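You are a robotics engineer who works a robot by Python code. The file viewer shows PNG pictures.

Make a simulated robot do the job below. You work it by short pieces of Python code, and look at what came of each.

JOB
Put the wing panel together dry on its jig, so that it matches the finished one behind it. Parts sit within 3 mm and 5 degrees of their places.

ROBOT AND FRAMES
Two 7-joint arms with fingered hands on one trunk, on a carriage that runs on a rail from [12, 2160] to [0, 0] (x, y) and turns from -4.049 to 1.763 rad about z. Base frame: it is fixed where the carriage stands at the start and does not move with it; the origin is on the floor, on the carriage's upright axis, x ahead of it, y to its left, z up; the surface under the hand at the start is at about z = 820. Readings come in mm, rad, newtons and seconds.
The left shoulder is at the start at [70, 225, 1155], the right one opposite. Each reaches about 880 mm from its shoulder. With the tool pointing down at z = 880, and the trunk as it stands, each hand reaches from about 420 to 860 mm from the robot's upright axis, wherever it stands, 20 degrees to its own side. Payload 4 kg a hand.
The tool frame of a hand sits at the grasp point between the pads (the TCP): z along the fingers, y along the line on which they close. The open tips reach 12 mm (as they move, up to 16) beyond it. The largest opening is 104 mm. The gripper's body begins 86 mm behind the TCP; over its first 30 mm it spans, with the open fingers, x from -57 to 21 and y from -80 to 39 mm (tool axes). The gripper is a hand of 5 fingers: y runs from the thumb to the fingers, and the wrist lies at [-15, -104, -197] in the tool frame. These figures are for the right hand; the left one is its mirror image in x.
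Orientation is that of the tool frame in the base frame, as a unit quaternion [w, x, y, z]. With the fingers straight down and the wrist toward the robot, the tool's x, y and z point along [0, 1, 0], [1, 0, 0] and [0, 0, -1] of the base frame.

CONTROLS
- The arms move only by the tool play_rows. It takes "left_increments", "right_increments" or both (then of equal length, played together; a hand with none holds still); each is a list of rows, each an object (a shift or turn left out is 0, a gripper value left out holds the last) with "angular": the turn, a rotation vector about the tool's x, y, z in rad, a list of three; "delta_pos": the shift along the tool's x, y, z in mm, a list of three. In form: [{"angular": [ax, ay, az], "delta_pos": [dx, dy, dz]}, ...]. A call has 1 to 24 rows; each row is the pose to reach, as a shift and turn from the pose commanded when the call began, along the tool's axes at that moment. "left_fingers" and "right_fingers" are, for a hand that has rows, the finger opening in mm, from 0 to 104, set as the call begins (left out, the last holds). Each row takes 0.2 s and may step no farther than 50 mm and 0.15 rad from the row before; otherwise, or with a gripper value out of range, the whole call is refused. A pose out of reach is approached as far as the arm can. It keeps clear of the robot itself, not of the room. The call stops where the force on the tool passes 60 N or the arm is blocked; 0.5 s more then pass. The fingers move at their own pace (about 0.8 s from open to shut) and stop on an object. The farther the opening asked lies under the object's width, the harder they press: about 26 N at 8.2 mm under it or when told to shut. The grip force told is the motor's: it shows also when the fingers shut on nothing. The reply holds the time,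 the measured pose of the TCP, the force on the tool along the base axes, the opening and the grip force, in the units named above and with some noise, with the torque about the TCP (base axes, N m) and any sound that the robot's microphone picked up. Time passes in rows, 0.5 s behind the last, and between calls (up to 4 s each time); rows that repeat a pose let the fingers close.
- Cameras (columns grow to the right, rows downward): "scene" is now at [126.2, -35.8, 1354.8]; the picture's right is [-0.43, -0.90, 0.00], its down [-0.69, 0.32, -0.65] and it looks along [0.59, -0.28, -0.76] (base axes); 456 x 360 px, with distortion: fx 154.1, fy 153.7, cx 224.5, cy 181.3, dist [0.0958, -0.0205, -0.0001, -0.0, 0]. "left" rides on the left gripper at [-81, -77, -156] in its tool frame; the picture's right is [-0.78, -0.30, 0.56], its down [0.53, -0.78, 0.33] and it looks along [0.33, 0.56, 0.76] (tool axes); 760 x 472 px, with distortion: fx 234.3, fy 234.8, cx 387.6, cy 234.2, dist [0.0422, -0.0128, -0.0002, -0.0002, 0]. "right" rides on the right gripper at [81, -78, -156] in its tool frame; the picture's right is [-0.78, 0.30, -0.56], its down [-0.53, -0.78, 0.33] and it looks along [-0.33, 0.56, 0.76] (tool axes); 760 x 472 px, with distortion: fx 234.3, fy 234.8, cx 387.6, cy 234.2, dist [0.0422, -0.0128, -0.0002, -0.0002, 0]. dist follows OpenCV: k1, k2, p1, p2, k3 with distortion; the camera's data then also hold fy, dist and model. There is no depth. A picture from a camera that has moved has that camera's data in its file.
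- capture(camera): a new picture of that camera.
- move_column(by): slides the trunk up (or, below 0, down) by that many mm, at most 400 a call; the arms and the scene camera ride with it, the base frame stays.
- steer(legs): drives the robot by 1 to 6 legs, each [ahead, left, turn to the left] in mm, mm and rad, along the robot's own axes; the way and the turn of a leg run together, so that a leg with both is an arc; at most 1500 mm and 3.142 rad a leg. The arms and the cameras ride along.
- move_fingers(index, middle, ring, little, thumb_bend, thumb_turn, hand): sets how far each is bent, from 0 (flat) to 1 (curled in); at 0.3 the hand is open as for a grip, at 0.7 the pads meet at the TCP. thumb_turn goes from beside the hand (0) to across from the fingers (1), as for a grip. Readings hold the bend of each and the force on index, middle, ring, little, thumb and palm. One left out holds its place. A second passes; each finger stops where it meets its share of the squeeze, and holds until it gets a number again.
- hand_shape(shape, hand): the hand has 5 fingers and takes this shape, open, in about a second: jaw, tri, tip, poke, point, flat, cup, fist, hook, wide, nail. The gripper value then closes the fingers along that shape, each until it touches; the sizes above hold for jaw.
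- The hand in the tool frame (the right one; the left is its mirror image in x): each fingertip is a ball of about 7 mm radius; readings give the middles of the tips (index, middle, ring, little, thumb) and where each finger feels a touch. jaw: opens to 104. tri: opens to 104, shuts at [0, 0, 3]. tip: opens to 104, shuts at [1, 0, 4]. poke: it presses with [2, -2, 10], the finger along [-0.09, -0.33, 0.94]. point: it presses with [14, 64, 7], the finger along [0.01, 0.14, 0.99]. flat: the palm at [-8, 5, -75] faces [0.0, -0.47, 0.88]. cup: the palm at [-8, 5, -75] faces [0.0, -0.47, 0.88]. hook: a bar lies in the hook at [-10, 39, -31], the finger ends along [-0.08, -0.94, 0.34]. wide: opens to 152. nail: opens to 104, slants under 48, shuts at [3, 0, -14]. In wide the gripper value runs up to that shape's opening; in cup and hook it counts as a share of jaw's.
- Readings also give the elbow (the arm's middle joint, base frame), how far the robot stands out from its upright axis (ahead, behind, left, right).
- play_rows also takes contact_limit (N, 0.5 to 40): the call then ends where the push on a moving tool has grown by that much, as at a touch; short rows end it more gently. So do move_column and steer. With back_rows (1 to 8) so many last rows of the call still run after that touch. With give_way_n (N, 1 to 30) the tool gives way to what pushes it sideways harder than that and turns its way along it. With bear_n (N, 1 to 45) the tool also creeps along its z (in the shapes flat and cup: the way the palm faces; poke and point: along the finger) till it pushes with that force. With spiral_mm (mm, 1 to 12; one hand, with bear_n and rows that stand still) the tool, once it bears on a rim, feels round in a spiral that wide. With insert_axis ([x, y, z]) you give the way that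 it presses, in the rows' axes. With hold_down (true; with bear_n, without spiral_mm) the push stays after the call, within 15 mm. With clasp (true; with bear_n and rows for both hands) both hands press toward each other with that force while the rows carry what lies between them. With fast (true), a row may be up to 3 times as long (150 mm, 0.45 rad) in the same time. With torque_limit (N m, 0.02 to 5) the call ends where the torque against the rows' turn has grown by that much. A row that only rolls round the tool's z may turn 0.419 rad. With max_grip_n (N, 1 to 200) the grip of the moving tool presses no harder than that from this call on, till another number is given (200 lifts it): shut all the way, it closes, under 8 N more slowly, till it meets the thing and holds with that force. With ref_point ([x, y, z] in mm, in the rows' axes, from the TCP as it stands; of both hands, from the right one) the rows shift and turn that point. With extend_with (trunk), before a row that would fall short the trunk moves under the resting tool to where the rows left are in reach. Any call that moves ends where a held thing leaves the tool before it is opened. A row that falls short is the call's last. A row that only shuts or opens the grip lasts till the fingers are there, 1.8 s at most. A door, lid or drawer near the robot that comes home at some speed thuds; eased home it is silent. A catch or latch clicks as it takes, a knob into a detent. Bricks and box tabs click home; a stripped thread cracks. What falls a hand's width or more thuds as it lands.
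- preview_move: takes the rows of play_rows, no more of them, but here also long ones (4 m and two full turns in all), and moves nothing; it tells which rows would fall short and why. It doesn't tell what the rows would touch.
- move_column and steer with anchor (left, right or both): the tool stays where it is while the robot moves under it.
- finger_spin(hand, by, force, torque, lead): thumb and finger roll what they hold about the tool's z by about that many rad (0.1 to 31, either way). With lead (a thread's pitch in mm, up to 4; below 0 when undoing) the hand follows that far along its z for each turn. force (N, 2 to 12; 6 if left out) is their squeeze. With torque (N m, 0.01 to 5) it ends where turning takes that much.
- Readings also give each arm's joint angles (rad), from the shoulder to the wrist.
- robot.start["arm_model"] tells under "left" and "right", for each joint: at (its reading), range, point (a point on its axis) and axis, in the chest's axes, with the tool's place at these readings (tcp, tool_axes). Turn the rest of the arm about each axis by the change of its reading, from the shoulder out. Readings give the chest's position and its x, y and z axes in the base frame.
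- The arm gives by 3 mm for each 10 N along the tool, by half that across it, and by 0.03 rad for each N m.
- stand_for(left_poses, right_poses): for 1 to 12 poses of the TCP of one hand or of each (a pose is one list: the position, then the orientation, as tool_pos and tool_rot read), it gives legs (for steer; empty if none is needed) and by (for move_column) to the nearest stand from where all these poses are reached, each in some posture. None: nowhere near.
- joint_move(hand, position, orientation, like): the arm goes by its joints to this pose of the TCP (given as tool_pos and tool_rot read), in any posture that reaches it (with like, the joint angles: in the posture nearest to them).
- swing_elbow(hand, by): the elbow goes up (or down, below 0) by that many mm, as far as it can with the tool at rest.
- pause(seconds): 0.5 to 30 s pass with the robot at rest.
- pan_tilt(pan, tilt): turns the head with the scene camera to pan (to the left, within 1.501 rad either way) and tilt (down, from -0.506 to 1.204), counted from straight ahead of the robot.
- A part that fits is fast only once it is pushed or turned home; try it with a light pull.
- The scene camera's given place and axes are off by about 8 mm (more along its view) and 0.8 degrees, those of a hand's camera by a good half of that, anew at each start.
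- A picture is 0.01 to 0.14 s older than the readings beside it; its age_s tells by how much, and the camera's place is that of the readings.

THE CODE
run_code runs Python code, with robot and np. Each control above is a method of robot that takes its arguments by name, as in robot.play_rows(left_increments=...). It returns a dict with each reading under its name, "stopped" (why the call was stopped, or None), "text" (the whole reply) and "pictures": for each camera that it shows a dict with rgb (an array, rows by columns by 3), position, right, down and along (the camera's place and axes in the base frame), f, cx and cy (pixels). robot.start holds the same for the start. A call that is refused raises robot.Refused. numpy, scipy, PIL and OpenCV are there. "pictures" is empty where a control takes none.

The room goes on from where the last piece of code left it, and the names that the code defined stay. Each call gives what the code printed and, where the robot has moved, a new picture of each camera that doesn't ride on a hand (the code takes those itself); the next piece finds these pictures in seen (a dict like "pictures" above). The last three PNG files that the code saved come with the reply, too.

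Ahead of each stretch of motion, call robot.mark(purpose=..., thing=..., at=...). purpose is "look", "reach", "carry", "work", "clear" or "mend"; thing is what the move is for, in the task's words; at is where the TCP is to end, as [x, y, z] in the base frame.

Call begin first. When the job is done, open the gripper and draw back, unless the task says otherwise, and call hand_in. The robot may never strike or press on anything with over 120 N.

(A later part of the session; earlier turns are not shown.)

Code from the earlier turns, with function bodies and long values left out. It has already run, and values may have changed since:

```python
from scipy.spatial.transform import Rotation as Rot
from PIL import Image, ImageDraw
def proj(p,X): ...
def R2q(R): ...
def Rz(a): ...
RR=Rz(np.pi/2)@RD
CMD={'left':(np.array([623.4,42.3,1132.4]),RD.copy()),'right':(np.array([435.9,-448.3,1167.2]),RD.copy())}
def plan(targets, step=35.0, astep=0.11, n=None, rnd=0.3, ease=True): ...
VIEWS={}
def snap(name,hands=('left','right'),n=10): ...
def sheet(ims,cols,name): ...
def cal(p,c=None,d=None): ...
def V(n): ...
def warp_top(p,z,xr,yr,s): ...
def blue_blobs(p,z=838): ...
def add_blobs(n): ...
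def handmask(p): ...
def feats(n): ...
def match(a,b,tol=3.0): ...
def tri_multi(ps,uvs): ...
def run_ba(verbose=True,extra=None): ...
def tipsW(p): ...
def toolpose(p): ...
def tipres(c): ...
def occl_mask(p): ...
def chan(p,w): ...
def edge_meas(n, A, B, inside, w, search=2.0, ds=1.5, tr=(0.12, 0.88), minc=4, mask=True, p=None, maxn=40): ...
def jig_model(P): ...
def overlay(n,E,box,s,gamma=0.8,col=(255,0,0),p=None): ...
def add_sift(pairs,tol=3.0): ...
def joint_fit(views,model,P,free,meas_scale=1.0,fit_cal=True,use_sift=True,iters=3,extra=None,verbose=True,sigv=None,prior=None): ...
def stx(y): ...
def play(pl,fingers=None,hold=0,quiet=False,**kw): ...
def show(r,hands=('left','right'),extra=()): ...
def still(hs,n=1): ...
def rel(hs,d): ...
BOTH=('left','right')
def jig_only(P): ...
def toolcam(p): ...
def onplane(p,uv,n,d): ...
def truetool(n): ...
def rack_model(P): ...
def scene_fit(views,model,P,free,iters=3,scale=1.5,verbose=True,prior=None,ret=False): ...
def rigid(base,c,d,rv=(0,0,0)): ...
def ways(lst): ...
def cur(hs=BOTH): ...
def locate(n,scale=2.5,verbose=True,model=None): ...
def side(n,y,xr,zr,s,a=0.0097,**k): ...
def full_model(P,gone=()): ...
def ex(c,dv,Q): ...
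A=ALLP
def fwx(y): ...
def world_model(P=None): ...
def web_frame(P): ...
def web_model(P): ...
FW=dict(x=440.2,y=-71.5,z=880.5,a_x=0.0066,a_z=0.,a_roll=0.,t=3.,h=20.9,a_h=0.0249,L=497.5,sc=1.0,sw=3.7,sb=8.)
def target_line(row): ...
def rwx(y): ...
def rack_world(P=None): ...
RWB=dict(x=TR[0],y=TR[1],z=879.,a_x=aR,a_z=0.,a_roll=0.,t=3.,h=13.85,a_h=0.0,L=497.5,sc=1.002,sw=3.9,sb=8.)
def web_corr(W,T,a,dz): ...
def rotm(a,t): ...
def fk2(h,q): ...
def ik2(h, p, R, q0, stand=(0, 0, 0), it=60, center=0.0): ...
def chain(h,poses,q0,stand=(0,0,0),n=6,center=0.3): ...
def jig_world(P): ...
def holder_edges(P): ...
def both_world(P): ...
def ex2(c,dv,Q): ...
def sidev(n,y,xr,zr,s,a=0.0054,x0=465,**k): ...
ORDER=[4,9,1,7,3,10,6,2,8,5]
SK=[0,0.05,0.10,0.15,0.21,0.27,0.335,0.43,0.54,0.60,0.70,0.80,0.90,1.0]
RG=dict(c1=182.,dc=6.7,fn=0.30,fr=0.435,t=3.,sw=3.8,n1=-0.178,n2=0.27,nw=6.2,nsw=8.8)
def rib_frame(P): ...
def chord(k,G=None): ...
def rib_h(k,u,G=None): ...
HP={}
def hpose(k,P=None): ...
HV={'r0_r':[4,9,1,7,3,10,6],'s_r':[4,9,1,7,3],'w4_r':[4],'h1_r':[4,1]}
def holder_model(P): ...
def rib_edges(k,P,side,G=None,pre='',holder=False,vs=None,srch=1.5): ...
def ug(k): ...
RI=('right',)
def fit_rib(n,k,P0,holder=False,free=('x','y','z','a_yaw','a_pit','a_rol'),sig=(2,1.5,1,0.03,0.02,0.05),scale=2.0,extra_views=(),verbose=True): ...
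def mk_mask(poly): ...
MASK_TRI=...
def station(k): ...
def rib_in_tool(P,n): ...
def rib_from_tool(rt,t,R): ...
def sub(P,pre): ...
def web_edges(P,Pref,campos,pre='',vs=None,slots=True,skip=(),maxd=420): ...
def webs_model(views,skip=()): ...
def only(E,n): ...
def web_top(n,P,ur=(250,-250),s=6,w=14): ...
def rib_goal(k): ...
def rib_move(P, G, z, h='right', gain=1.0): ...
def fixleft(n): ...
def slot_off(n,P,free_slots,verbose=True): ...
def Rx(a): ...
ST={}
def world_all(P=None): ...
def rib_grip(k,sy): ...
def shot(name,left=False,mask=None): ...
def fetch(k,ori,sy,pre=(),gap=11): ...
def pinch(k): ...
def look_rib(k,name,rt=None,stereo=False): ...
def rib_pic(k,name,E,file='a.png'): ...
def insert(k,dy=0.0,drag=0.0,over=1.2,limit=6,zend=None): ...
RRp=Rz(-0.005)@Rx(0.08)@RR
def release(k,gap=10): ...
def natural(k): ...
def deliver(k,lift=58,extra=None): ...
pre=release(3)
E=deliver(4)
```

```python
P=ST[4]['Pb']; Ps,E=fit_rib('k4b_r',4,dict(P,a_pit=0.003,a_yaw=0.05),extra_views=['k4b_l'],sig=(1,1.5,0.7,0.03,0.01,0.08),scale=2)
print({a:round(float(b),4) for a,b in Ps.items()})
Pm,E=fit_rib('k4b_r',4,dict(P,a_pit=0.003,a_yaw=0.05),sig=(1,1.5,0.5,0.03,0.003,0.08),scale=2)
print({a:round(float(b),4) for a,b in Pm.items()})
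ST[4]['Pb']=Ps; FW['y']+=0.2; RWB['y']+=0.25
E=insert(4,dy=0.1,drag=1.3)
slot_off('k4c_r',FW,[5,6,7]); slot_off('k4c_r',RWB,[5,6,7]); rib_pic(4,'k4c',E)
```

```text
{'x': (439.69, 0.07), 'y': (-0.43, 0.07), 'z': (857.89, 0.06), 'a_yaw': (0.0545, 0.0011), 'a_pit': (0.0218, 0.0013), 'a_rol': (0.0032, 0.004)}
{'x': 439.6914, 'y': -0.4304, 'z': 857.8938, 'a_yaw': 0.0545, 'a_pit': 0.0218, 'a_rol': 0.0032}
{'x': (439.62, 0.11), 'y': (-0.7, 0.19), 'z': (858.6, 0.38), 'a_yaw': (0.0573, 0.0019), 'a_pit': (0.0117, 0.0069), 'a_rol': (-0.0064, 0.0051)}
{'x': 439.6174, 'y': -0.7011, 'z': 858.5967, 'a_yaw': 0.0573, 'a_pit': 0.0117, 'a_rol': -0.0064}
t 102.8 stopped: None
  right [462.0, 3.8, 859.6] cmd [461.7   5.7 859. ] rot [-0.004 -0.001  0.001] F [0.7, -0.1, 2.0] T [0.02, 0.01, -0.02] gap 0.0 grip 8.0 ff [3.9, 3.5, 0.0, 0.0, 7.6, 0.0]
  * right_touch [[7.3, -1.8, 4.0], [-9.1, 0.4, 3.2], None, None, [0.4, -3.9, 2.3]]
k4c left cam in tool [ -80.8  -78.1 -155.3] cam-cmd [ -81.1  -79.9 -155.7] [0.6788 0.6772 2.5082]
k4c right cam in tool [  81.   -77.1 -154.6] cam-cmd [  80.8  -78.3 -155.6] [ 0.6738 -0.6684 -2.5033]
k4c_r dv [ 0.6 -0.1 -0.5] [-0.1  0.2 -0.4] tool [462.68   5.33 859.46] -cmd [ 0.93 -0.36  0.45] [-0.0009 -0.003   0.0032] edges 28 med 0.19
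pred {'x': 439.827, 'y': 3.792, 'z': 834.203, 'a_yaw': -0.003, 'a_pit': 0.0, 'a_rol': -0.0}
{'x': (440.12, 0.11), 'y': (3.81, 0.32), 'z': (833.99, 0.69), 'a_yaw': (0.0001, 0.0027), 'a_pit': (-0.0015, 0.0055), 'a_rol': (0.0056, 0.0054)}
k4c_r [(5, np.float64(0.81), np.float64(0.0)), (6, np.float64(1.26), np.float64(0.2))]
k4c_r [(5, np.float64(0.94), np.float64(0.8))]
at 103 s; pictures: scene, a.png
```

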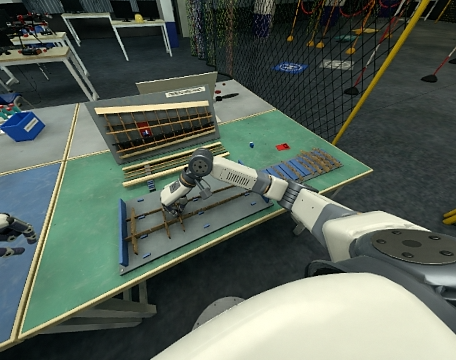

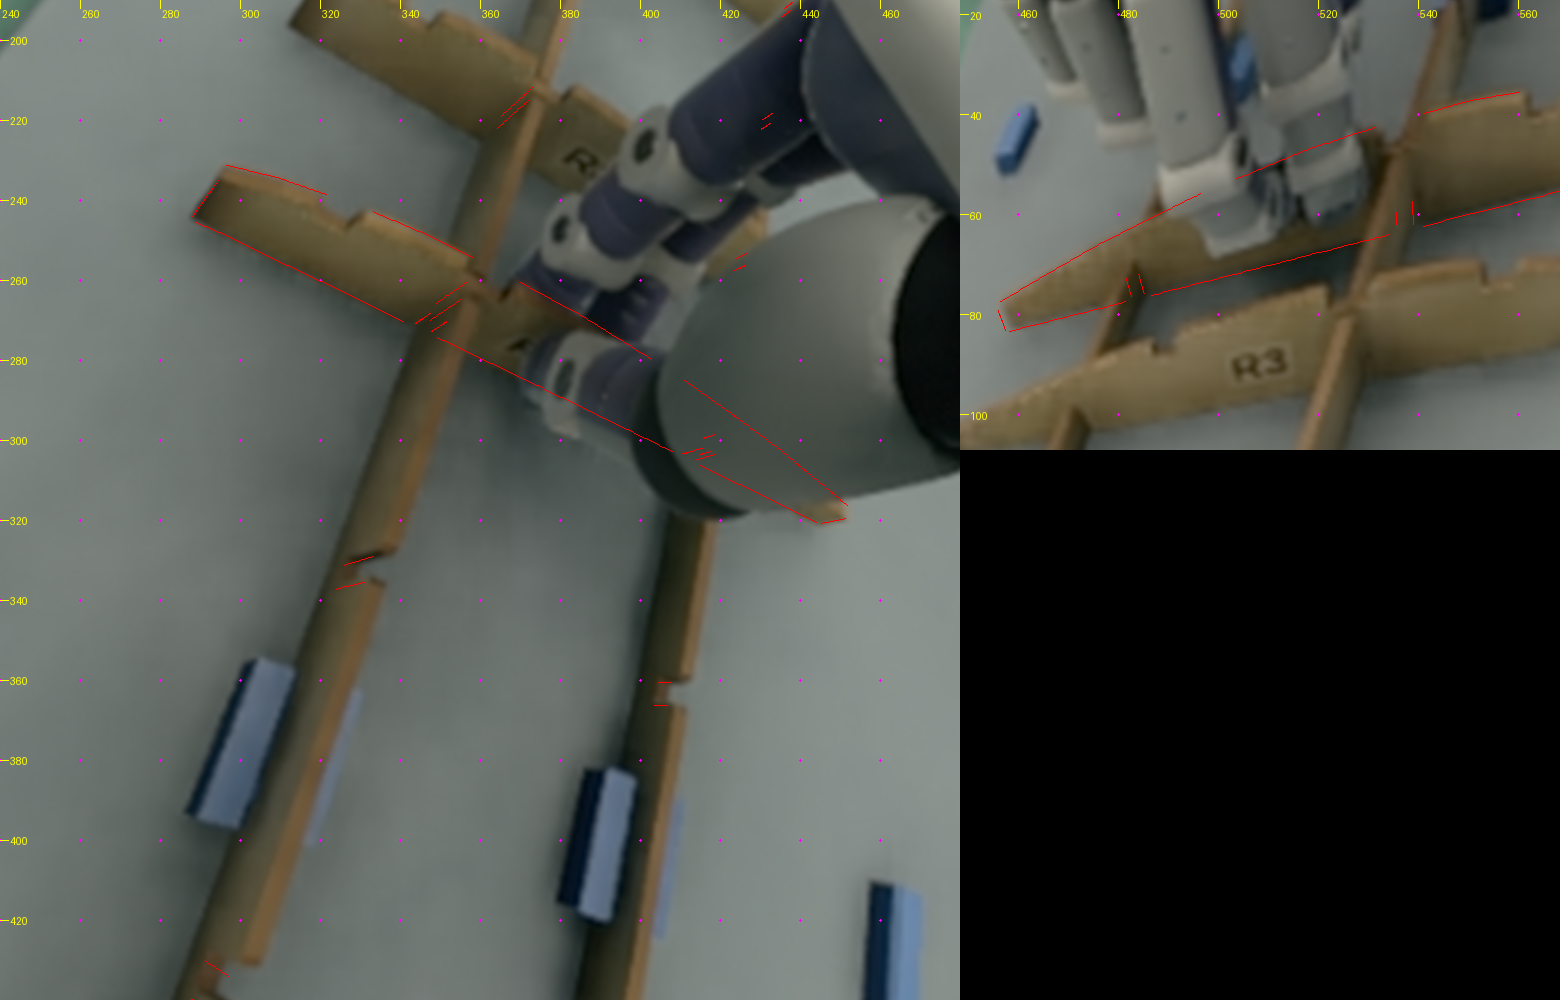

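```python
FW['y']+=1.0; RWB['y']+=0.95
def look_rib(k,name,rt=None,stereo=False):
    n=shot(name,True); P0=rib_from_tool(ST[k]['rt'] if rt is None else rt,*truetool(n))
    print('pred',{a:round(float(b),3) for a,b in P0.items()})
    P,E=fit_rib(n,k,P0,extra_views=[name+'_l'] if stereo else [],sig=(1,2,0.6,0.05,0.012,0.08),scale=3)
    ST[k].update(Pb=P,nb=n); G,zt=rib_goal(k)
    print('rib ',{a:round(float(b),3) for a,b in P.items()}); print('goal',{a:round(float(b),3) for a,b in G.items()},'web top',round(zt,1))
    return E
def rib_pic(k,name,E,file='a.png'):
    n=name+'_r'; Ew=webs_model([n])({**{'F'+a:v for a,v in FW.items()},**{'R'+a:v for a,v in RWB.items()}})
    Ew={a:b for a,b in Ew.items() if 'slot' in a}
    overlay(n,only({**E,**Ew},n),(230,490,180,420),4.5,gamma=0.7).save(file)
RRp=Rz(-0.02)@Rx(0.08)@RR; RLp=Rz(np.pi)@RRp
pre=release(4); fetch(7,Rz(-0.005)@Rx(0.08)@RR,1,pre); pinch(7); E=deliver(7)
slot_off('k7b_r',FW,[8,9,10]); slot_off('k7b_r',RWB,[8,9,10]); rib_pic(7,'k7b',E)
```

```text
t 109.1 stopped: None
  right [460.7, -531.6, 851.9] cmd [ 458.2 -531.5  850.3] rot [ 0.002 -0.002  0.001] F [-0.7, 0.5, 0.7] T [-0.01, 0.01, 0.01] gap 10.7 grip 0.0 ff [0.1, 0.1, 0.0, 0.0, 0.0, 0.0]
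t 110.3 stopped: None
  right [460.6, -531.6, 851.9] cmd [ 458.2 -531.5  850.3] rot [ 0.002 -0.002  0.001] F [-0.4, 0.5, 0.5] T [-0.02, 0.0, -0.02] gap 1.5 grip 7.8 ff [3.5, 3.6, 0.0, 0.0, 6.6, 0.0]
  * left_mean force [-0.18, 0.02, 0.06]
  * right_mean force [0.14, 0.18, 0.13]
  * right_touch [[9.1, 0.6, 2.8], [-9.7, 1.3, 4.6], None, None, [-0.5, -2.4, 2.4]]
k7a right cam in tool [  81.   -78.2 -154.1] cam-cmd [  78.8  -78.6 -155.4] [ 0.6741 -0.6743 -2.5038]
k7a_r dv [ 0.1 -0.5  0.2] [ 0.8 -0.3  1. ] tool [ 460.83 -530.89  850.24] -cmd [ 2.59  0.58 -0.03] [ 0.0026 -0.0032  0.003 ] edges 60 med 0.26
{'x': (439.27, 0.13), 'y': (-530.02, 0.17), 'z': (828.79, 0.29), 'a_yaw': (-0.0066, 0.0019), 'a_pit': (-0.0004, 0.0031), 'a_rol': (-0.0784, 0.0053)}
in tool [21.6 -0.9 21.4]
t 114.3 stopped: None
  right [460.4, -148.5, 875.7] cmd [ 459.5 -146.1  876.7] rot [0.    0.    0.003] F [0.4, 0.0, -0.9] T [-0.01, -0.02, -0.01] gap 0.0 grip 7.6 ff [3.4, 3.5, 0.1, 0.0, 6.9, 0.1]
  * right_touch [[7.8, -0.7, 4.7], [-9.3, -0.6, 2.8], None, None, [-0.2, -3.4, 3.4]]
k7b left cam in tool [ -80.5  -78.5 -155.1] cam-cmd [ -80.9  -79.9 -155.5] [0.6784 0.677  2.5085]
k7b right cam in tool [  80.4  -75.7 -155.2] cam-cmd [  79.1  -78.4 -154.5] [ 0.674  -0.6716 -2.5035]
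k7b_r dv [ 0.   0.1 -1.2] [-1.2 -0.1  0.4] tool [ 461.39 -146.58  876.41] -cmd [ 1.92 -0.44 -0.25] [ 0.0024 -0.0029  0.004 ] edges 35 med 0.21
pred {'x': 439.871, 'y': -147.152, 'z': 854.908, 'a_yaw': -0.003, 'a_pit': 0.003, 'a_rol': -0.002}
{'x': (439.88, 0.21), 'y': (-148.05, 0.37), 'z': (853.37, 0.71), 'a_yaw': (-0.0019, 0.0042), 'a_pit': (-0.0253, 0.009), 'a_rol': (-0.0029, 0.0063)}
rib  {'x': 439.878, 'y': -148.049, 'z': 853.367, 'a_yaw': -0.002, 'a_pit': -0.025, 'a_rol': -0.003}
goal {'x': 438.483, 'y': -146.68, 'z': 834.689, 'a_yaw': -0.007, 'a_pit': 0.0, 'a_rol': 0.0} web top 853.7
k7b_r [(8, np.float64(0.39), np.float64(0.0)), (9, np.float64(0.61), np.float64(0.2))]
k7b_r [(8, np.float64(0.29), np.float64(0.6)), (9, np.float64(0.45), np.float64(1.0))]
at 114 s; pictures: scene, a.png
```

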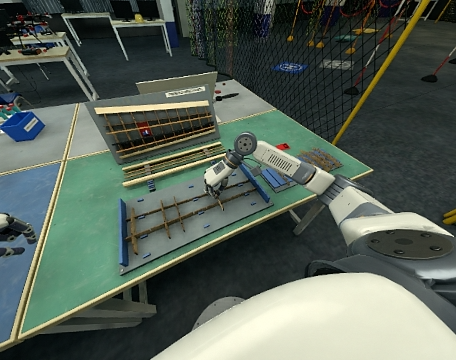

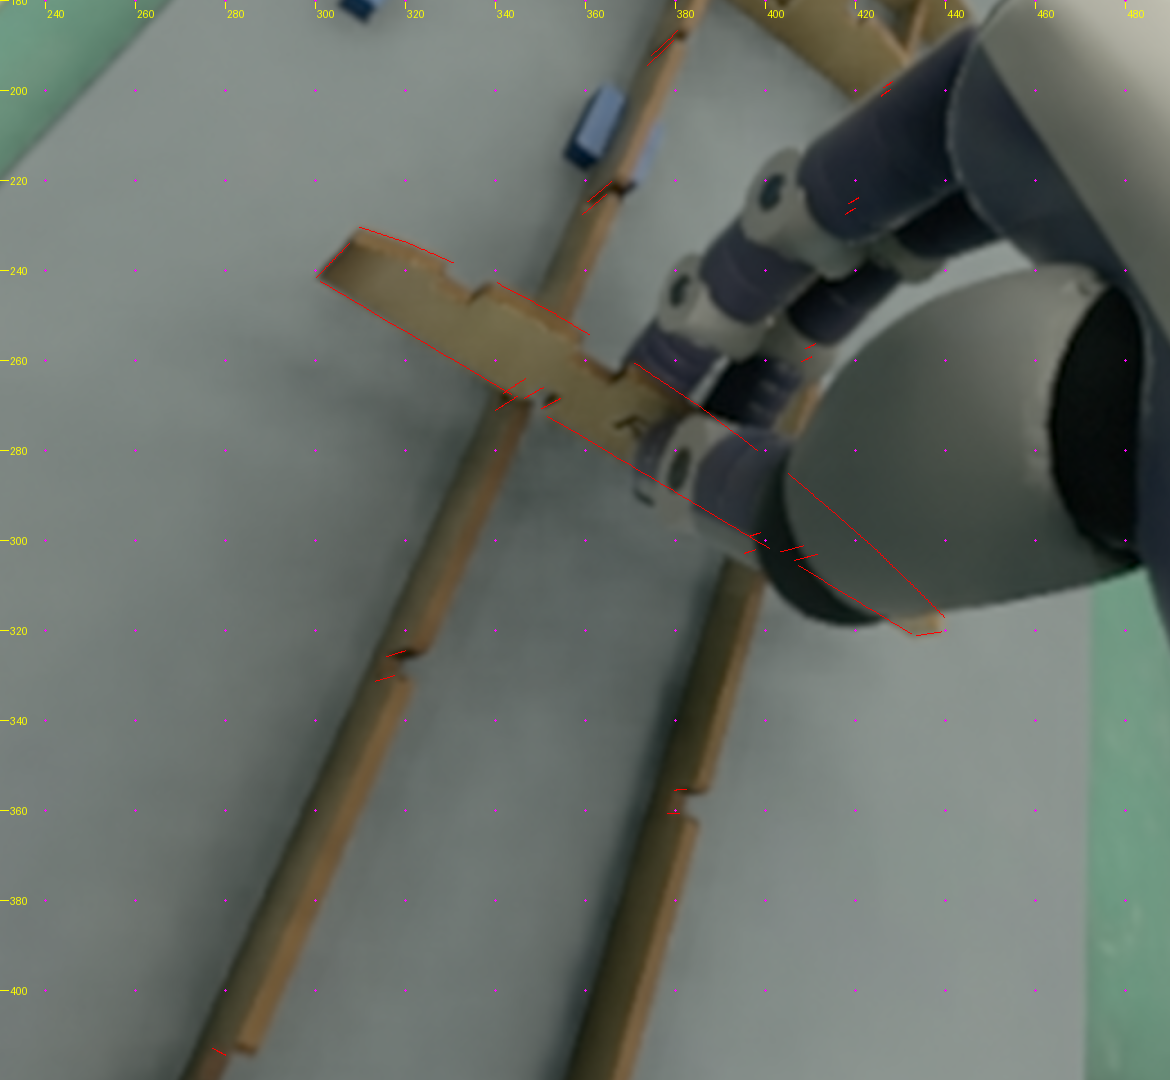

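```python
RG['g']=-0.0044; HP['g']=-0.0044
def rib_h(k,u,G=None):
    G=G or RG; c=chord(k,G); return c*np.interp(u/c+G['fn'],SK,[G[f'h{s}'] for s in SK])*(1+G['g']*(k-4))
HV2={'r0_r':[4,9,1,7,6],'k1a_r':[4,9,7,3,10],'k3a_r':[9,7,10,6],'k4a_r':[9,7],'k7a_r':[9,10],'w4_r':[4],'h1_r':[4,1],'s_r':[4,9,1,7,3]}
HVs=HV; HV=HV2
frH=['z','c1','dc','g']+[f'{a}{k}' for k in [4,9,1,7,3,10,6] for a in('x','y')]+[f'h{s}' for s in SK]
pri={f'h{s}':(RG[f'h{s}'],0.004) for s in SK}; pri['z']=(828.7,0.3)
scene_fit(list(HV),holder_model,HP,frH,iters=3,scale=1.3,prior=pri)
print(HP['g'],[round(float(HP[f'h{s}']*162),1) for s in SK])
for k in RG: RG[k]=float(HP[k])
P0=rib_from_tool(ST[7]['rt'],*truetool('k7b_r'))
P,E=fit_rib('k7b_r',7,dict(P0,y=-148.4),sig=(1,2,0.4,0.05,0.012,0.08),scale=2); print({a:round(float(b),3) for a,b in P.items()})
rib_pic(7,'k7b',E)
```

```text
{'z': (829.12, 0.07), 'c1': (182.32, 0.29), 'dc': (6.68, 0.07), 'g': (-0.0, 0.0), 'x4': (439.17, 0.09), 'y4': (-428.54, 0.06), 'x9': (438.78, 0.14), 'y9': (-462.51, 0.03), 'x1': (438.76, 0.13), 'y1': (-496.76, 0.04), 'x7': (438.79, 0.16), 'y7': (-530.6, 0.02), 'x3': (438.28, 0.1), 'y3': (-564.78, 0.02), 'x10': (437.99, 0.15), 'y10': (-598.77, 0.01), 'x6': (437.76, 0.1), 'y6': (-632.88, 0.02), 'h0': (0.11, 0.0), 'h0.05': (0.13, 0.0), 'h0.1': (0.15, 0.0), 'h0.15': (0.16, 0.0), 'h0.21': (0.17, 0.0), 'h0.27': (0.17, 0.0), 'h0.335': (0.17, 0.0), 'h0.43': (0.17, 0.0), 'h0.54': (0.16, 0.0), 'h0.6': (0.15, 0.0), 'h0.7': (0.13, 0.0), 'h0.8': (0.11, 0.0), 'h0.9': (0.08, 0.0), 'h1.0': (0.05, 0.0)}
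-0.0009483763718341463 [17.6, 21.8, 24.1, 26.1, 27.8, 27.9, 28.3, 28.1, 25.8, 24.8, 21.7, 18.0, 13.6, 8.7]
{'x': (439.38, 0.13), 'y': (-148.88, 0.19), 'z': (854.93, 0.35), 'a_yaw': (-0.0027, 0.0027), 'a_pit': (-0.0239, 0.0073), 'a_rol': (0.0127, 0.0059)}
{'x': 439.382, 'y': -148.883, 'z': 854.929, 'a_yaw': -0.003, 'a_pit': -0.024, 'a_rol': 0.013}
at 114 s; pictures: a.png
```

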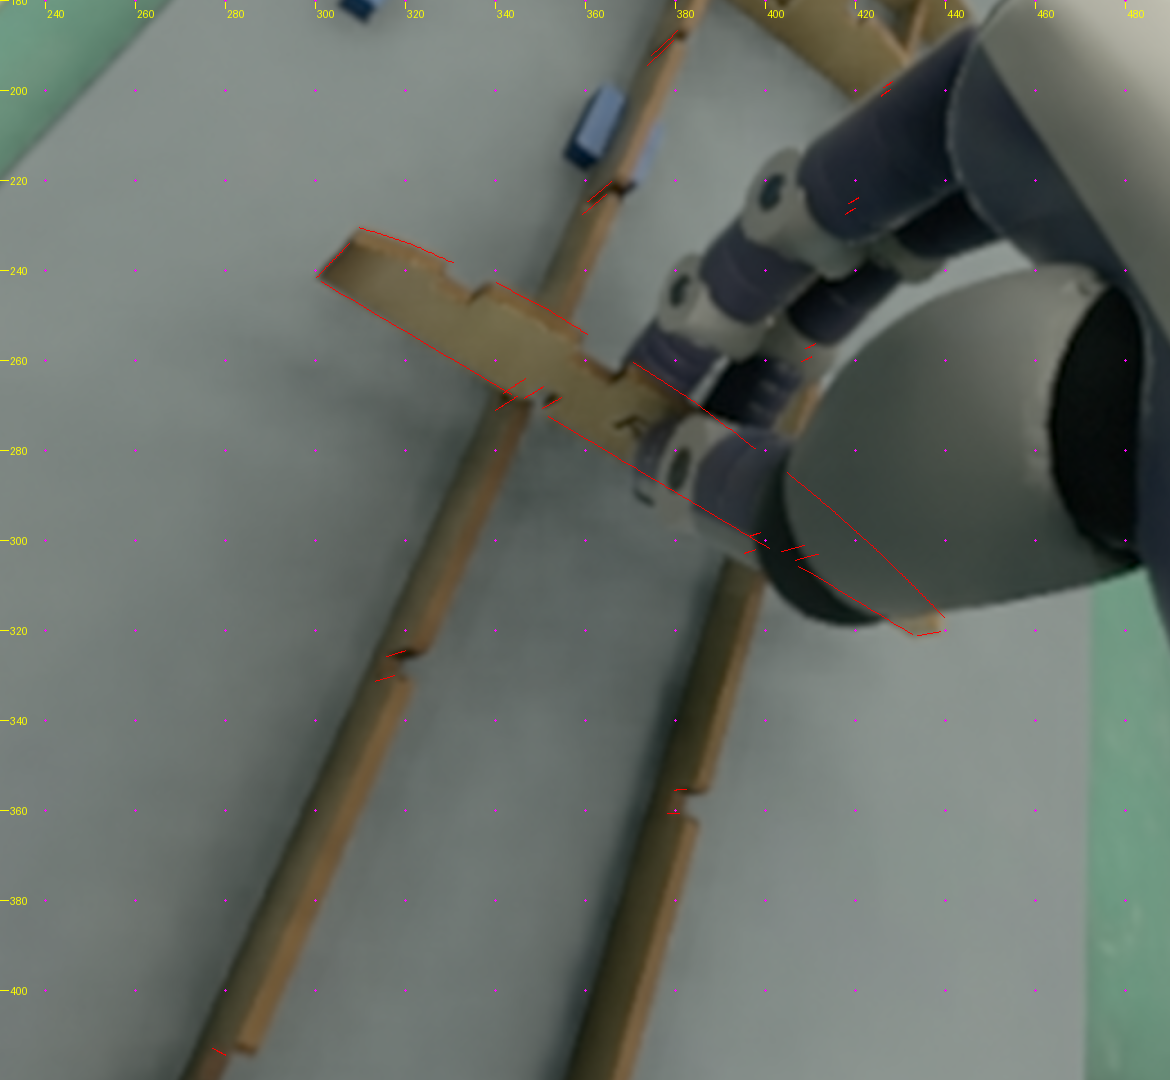

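```python
FW['y']+=0.4; RWB['y']+=0.35
ST[7]['Pb']=dict(P,a_pit=P['a_pit']*0.5,a_yaw=P['a_yaw']-0.002)
E=insert(7,dy=-0.1,drag=-0.3)
slot_off('k7c_r',FW,[8,9,10]); slot_off('k7c_r',RWB,[8,9,10]); rib_pic(7,'k7c',E)
```

```text
t 116.5 stopped: stopped in row 8 (right hand): the force on the tool changed by as much as was asked; the commanded pose now lies on the row's line, as far along as the tool got
  right [458.6, -144.7, 860.4] cmd [ 458.4 -144.1  860.4] rot [-0.002  0.     0.002] F [0.3, -0.5, 1.1] T [0.0, 0.0, -0.02] gap 0.0 grip 7.8 ff [3.4, 3.7, 0.0, 0.0, 7.3, 0.0]
  * right_touch [[7.7, 0.4, 2.8], [-8.7, 0.5, 2.9], None, None, [-1.2, -3.6, 3.2]]
k7c left cam in tool [ -80.5  -78.5 -155.2] cam-cmd [ -81.2  -80.1 -155.6] [0.6785 0.6772 2.5084]
k7c right cam in tool [  80.5  -76.8 -156.1] cam-cmd [  80.1  -77.2 -156.4] [ 0.6761 -0.6703 -2.5071]
k7c_r dv [-0.9 -0.4  0.7] [0.3 0.4 0.3] tool [ 459.47 -142.86  860.23] -cmd [ 1.04  1.23 -0.15] [ 0.0005 -0.0027 -0.0007] edges 31 med 0.18
pred {'x': 437.705, 'y': -144.746, 'z': 838.471, 'a_yaw': -0.013, 'a_pit': -0.0, 'a_rol': 0.002}
{'x': (438.75, 0.21), 'y': (-145.17, 0.45), 'z': (837.49, 0.88), 'a_yaw': (0.0422, 0.0047), 'a_pit': (0.0006, 0.0063), 'a_rol': (0.0108, 0.0068)}
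k7c_r [(8, np.float64(0.5), np.float64(-0.6)), (9, np.float64(0.82), np.float64(-0.4))]
k7c_r [(8, np.float64(-0.06), np.float64(0.4))]
at 116 s; pictures: scene, a.png
```

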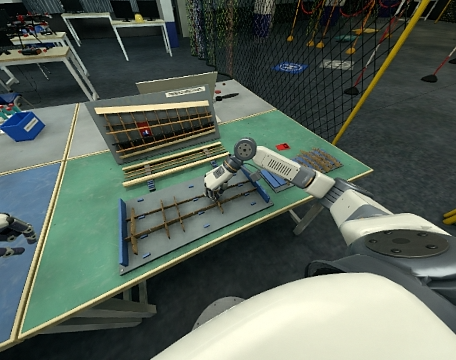

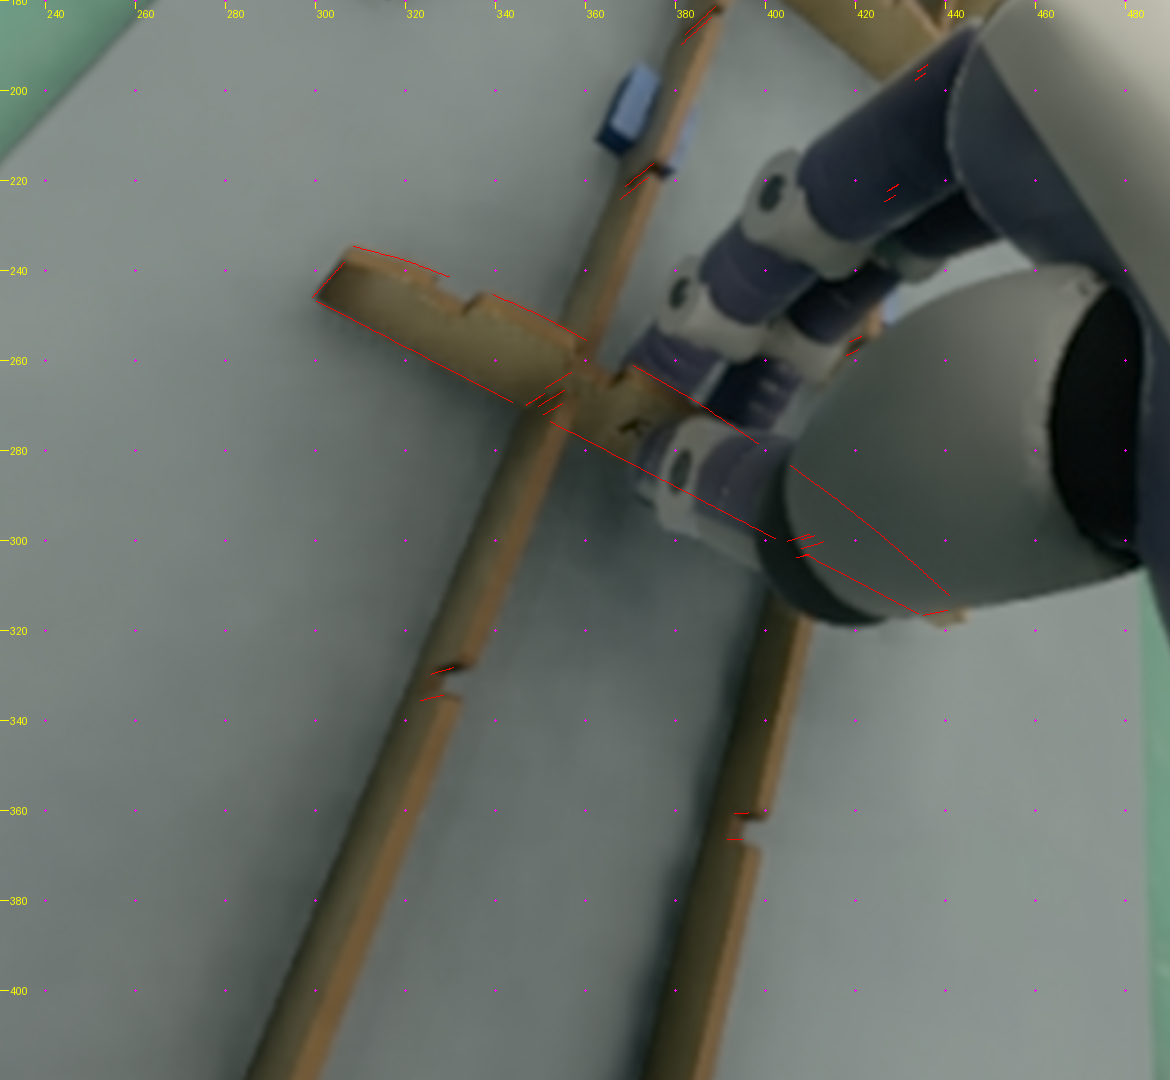

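```python
for pit,yaw in [(0.05,0.015),(0.08,0.0)]:
    P0=dict(ST[7]['Pb'],a_pit=pit,a_yaw=yaw,z=837.6,y=-145.4)
    P,E=fit_rib('k7c_r',7,P0,sig=(1,0.6,0.7,0.05,0.05,0.08),scale=2); print({a:round(float(b),3) for a,b in P.items()})
    ur=RG['fr']*chord(7); print('rear y',P['y']+P['a_yaw']*ur,'z',P['z']+P['a_pit']*ur, station(7))
overlay('k7c_r',E,(280,460,220,340),8,gamma=0.7).save('a.png')
```

```text
{'x': (439.37, 0.15), 'y': (-145.19, 0.32), 'z': (837.55, 0.6), 'a_yaw': (0.0113, 0.0032), 'a_pit': (0.0591, 0.0082), 'a_rol': (0.011, 0.0058)}
{'x': 439.371, 'y': -145.188, 'z': 837.549, 'a_yaw': 0.011, 'a_pit': 0.059, 'a_rol': 0.011}
rear y -144.48631876606504 z 841.2054783412614 (array([ 438.98291477, -146.27990582,  834.68851976]), array([ 500.10129861, -146.77538804,  834.68851976]), np.float64(853.7210197638772))
{'x': (439.38, 0.16), 'y': (-145.16, 0.34), 'z': (837.51, 0.63), 'a_yaw': (0.0111, 0.0034), 'a_pit': (0.0599, 0.0084), 'a_rol': (0.0112, 0.0058)}
{'x': 439.383, 'y': -145.163, 'z': 837.507, 'a_yaw': 0.011, 'a_pit': 0.06, 'a_rol': 0.011}
rear y -144.47706461093557 z 841.2147833892618 (array([ 438.98291477, -146.27990582,  834.68851976]), array([ 500.10129861, -146.77538804,  834.68851976]), np.float64(853.7210197638772))
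at 116 s; pictures: a.png
```

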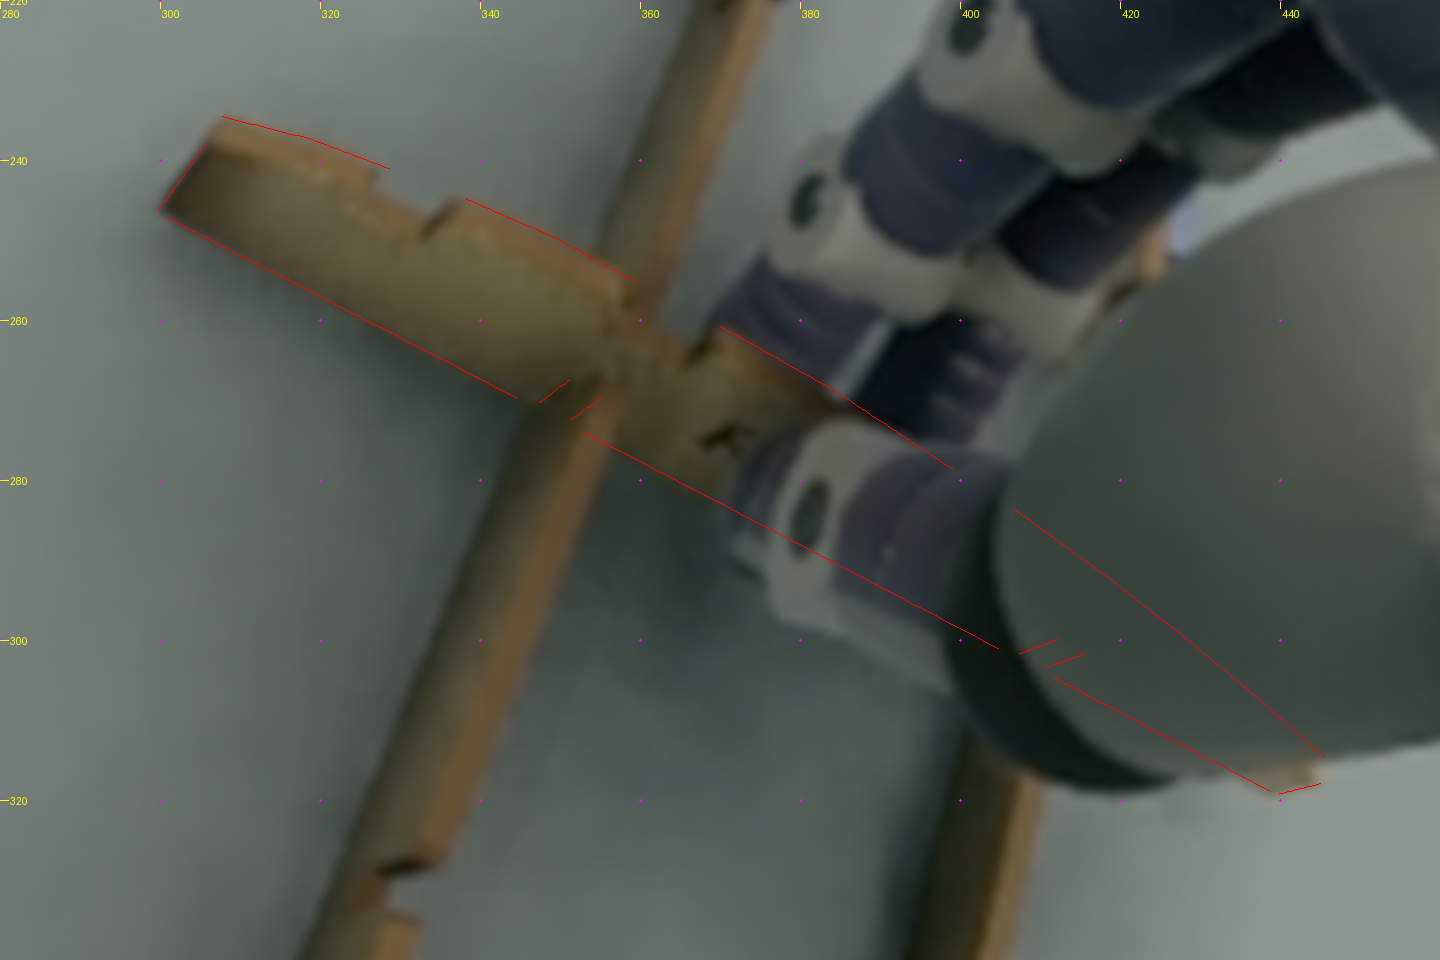

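```python
G,zt=rib_goal(7); G['y']-=0.25
a=rib_move(P,dict(G,a_pit=P['a_pit']),P['z']+0.8); m=rib_move(P,dict(G,a_pit=0.02),P['z']-0.5); b=rib_move(P,G,G['z']-1.2)
print(a[0]-CMD['right'][0],b[0]-CMD['right'][0])
robot.mark(purpose='mend',thing='rib 7',at=list(map(float,b[0])))
pl=plan({'right':[a]},n=2,ease=False)['right']+[a,m,((m[0]+b[0])/2,b[1]),b]
r=play({'right':pl},hold=1,contact_limit=6)
n=shot('k7d'); P2,E=fit_rib(n,7,G,sig=(1,0.8,1.5,0.03,0.03,0.08),scale=2.5)
print(rib_from_tool(rib_in_tool(P,'k7c_r'),*truetool(n)))
slot_off(n,FW,[8,9,10]); slot_off(n,RWB,[8,9,10]); overlay(n,E,(280,460,220,340),8,gamma=0.7).save('a.png')
```

```text
[-0.7613135  -1.97641444  0.80835731] [ 0.57340787 -1.98723492 -5.19115681]
t 118.2 stopped: None
  right [460.4, -146.5, 855.5] cmd [ 459.  -146.1  855.2] rot [ 0.001 -0.008 -0.005] F [-0.3, 0.0, 2.5] T [0.03, -0.01, -0.04] gap 0.0 grip 7.8 ff [4.0, 4.1, 0.0, 0.1, 8.2, 0.0]
  * right_touch [[8.1, 0.1, 3.5], [-8.9, 0.6, 3.5], None, None, [-1.2, -3.2, 2.5]]
k7d right cam in tool [  81.3  -77.7 -156.1] cam-cmd [  81.5  -77.9 -155.7] [ 0.683  -0.6681 -2.5039]
k7d_r dv [ 0.  -0.9  0.2] [ 0.1 -3.  -1.7] tool [ 460.22 -145.14  856.22] -cmd [1.22 0.93 1.03] [ 0.0026 -0.0099 -0.0039] edges 29 med 0.2
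{'x': (438.88, 0.15), 'y': (-146.59, 0.35), 'z': (834.99, 0.67), 'a_yaw': (-0.0151, 0.0034), 'a_pit': (0.0006, 0.0081), 'a_rol': (0.0032, 0.0063)}
{'x': np.float64(438.92549064588553), 'y': np.float64(-146.69866394626172), 'z': np.float64(834.55579146856), 'a_yaw': np.float64(-0.011232989349292918), 'a_pit': np.float64(0.007132323134319926), 'a_rol': np.float64(-0.002140529541109419)}
k7d_r [(8, np.float64(-0.88), np.float64(-0.4)), (9, np.float64(-0.42), np.float64(-0.4))]
k7d_r [(8, np.float64(-0.77), np.float64(0.2))]
at 118 s; pictures: scene, a.png
```

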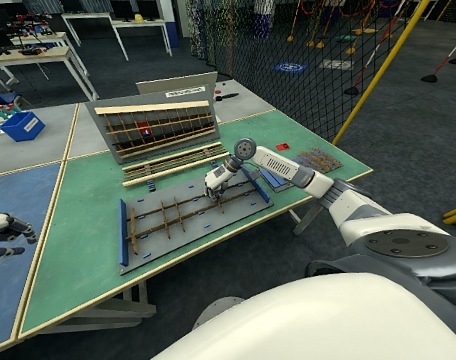

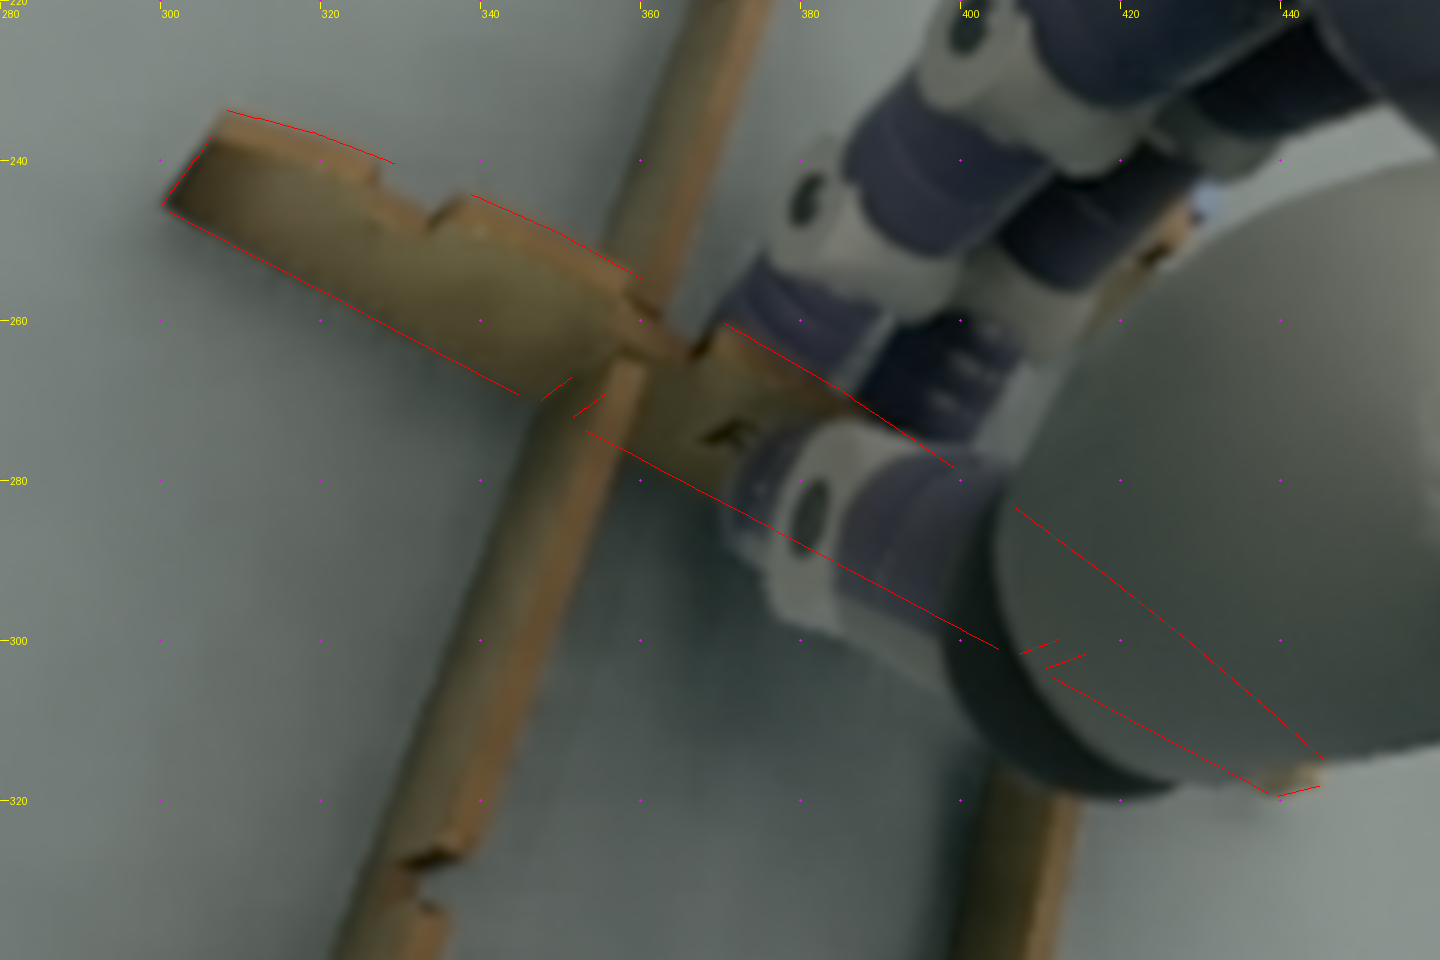

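```python
FW['y']-=0.6; RWB['y']-=0.7
RRp=Rz(-0.005)@Rx(0.08)@RR; RLp=Rz(np.pi)@RRp
for i,k in enumerate(ORDER): HP[f'y{k}']=-428.5-34.05*i; HP[f'x{k}']=439.1-0.0055*34*i
def deliver(k,lift=58,extra=None):
    G,zt=rib_goal(k); p0,R0_=CMD['right']; ST[k]['rt']=natural(k); P1=rib_from_tool(ST[k]['rt'],p0+[0.8,0,0.3],R0_)
    hov,Rh=rib_move(P1,G,zt+2.5)
    wp=[(p0+[0,0,lift],R0_),(np.array([hov[0],hov[1],p0[2]+lift+3]),Rh),(hov+[0,0,7],Rh)]
    pl=plan({'right':wp},step=42,rnd=0.4)['right']+[(hov+[0,0,z],Rh) for z in(4,2,0)]
    r=play({'right':pl}); assert not r['stopped']
    return look_rib(k,f'k{k}b')
def lower(k,name=None,dz=-6.5):
    # correct, and go down till the rib's slots straddle the webs
    G,zt=rib_goal(k); P=ST[k]['Pb']
    a=rib_move(P,G,zt+1.0); b=rib_move(P,G,zt+dz)
    pl=plan({'right':[a]},n=2,ease=False)['right']+[((a[0]+b[0])/2,b[1]),b]
    r=play({'right':pl},contact_limit=6)
    return look_rib(k,name or f'k{k}m',rib_in_tool(P,ST[k]['nb']))
def finish(k,dy=0.,over=1.2,limit=6,zend=None,name=None):
    G,zt=rib_goal(k); P=ST[k]['Pb']; G=dict(G,y=G['y']+dy)
    a=rib_move(P,G,P['z']-0.5); b=rib_move(P,G,(G['z']-over) if zend is None else zend); print('shift',(a[0]-CMD['right'][0]).round(1))
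    robot.mark(purpose='carry',thing=f'rib {k}',at=list(map(float,b[0])))
    n=max(2,int(np.ceil((a[0][2]-b[0][2])/4.0)))
    r=play({'right':[a]+[(a[0]+(b[0]-a[0])*f_,b[1]) for f_ in np.linspace(0,1,n+1)[1:]]},hold=1,contact_limit=limit)
    return look_rib(k,name or f'k{k}c',rib_in_tool(P,ST[k]['nb']))
pre=release(7); fetch(9,RRp,1,pre); pinch(9); E=deliver(9)
slot_off('k9b_r',FW,[10]); slot_off('k9b_r',RWB,[10]); rib_pic(9,'k9b',E)
```

```text
t 123.0 stopped: None
  right [459.2, -463.3, 849.7] cmd [ 458.4 -463.2  848. ] rot [ 0.     0.002 -0.005] F [-0.1, -1.3, 3.5] T [-0.08, 0.05, -0.01] gap 9.9 grip 0.1 ff [0.0, 0.0, 0.0, 0.0, 3.4, 0.0]
  * right_touch [None, None, None, None, [2.9, -17.0, 11.6]]
t 124.2 stopped: None
  right [460.7, -462.5, 848.9] cmd [ 458.4 -463.2  848. ] rot [-0.002  0.002 -0.005] F [0.3, -0.5, 1.9] T [-0.01, -0.04, 0.04] gap 0.0 grip 8.0 ff [3.3, 3.9, 0.0, 0.0, 8.6, 0.1]
  * left_mean force [0.13, 0.19, 0.12]
  * right_mean force [0.04, -0.66, 2.79]
  * right_touch [[9.2, 1.6, 3.3], [-7.8, 0.9, 2.8], None, None, [0.0, -2.9, 4.5]]
k9a right cam in tool [  83.2  -77.8 -155. ] cam-cmd [  81.   -76.2 -156.2] [ 0.675  -0.6682 -2.5117]
k9a_r dv [1.  0.6 0. ] [-1.6 -0.2 -0.1] tool [ 460.24 -462.    848.71] -cmd [1.82 1.24 0.68] [ 0.0008 -0.0003 -0.0037] edges 66 med 0.23
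{'x': (438.98, 0.13), 'y': (-462.62, 0.26), 'z': (829.1, 0.29), 'a_yaw': (0.0021, 0.0062), 'a_pit': (0.0002, 0.003), 'a_rol': (-0.0182, 0.0093)}
in tool [21.3 -2.4 19.5]
t 127.3 stopped: None
  right [460.0, -246.4, 874.5] cmd [ 458.6 -246.2  873. ] rot [0.    0.002 0.001] F [0.2, 0.6, -0.6] T [0.01, 0.0, -0.01] gap 0.0 grip 8.3 ff [4.4, 3.9, 0.1, 0.1, 8.2, 0.0]
  * right_touch [[8.8, 0.0, 4.4], [-9.5, 0.7, 3.7], None, None, [-0.1, -1.5, 3.6]]
k9b left cam in tool [ -80.5  -78.5 -155.2] cam-cmd [ -80.9  -79.9 -155.5] [0.6784 0.677  2.5085]
k9b right cam in tool [  81.6  -78.2 -155.5] cam-cmd [  79.7  -78.4 -157.1] [ 0.6704 -0.6708 -2.5072]
k9b_r dv [ 0.  -1.1  1.3] [-0.7 -0.1 -1. ] tool [ 459.74 -244.94  873.64] -cmd [1.17 1.24 0.61] [0.0012 0.0014 0.0011] edges 51 med 0.25
pred {'x': 438.456, 'y': -245.634, 'z': 854.069, 'a_yaw': -0.01, 'a_pit': -0.001, 'a_rol': -0.001}
{'x': (438.19, 0.19), 'y': (-246.59, 0.29), 'z': (854.06, 0.54), 'a_yaw': (0.0072, 0.0066), 'a_pit': (-0.0022, 0.0108), 'a_rol': (0.0063, 0.0066)}
rib  {'x': 438.185, 'y': -246.593, 'z': 854.063, 'a_yaw': 0.007, 'a_pit': -0.002, 'a_rol': 0.006}
goal {'x': 438.112, 'y': -246.879, 'z': 834.689, 'a_yaw': -0.011, 'a_pit': 0.0, 'a_rol': 0.0} web top 851.2
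k9b_r [(10, np.float64(0.38), np.float64(-0.2))]
k9b_r [(10, np.float64(0.29), np.float64(0.6))]
at 127 s; pictures: scene, a.png
```

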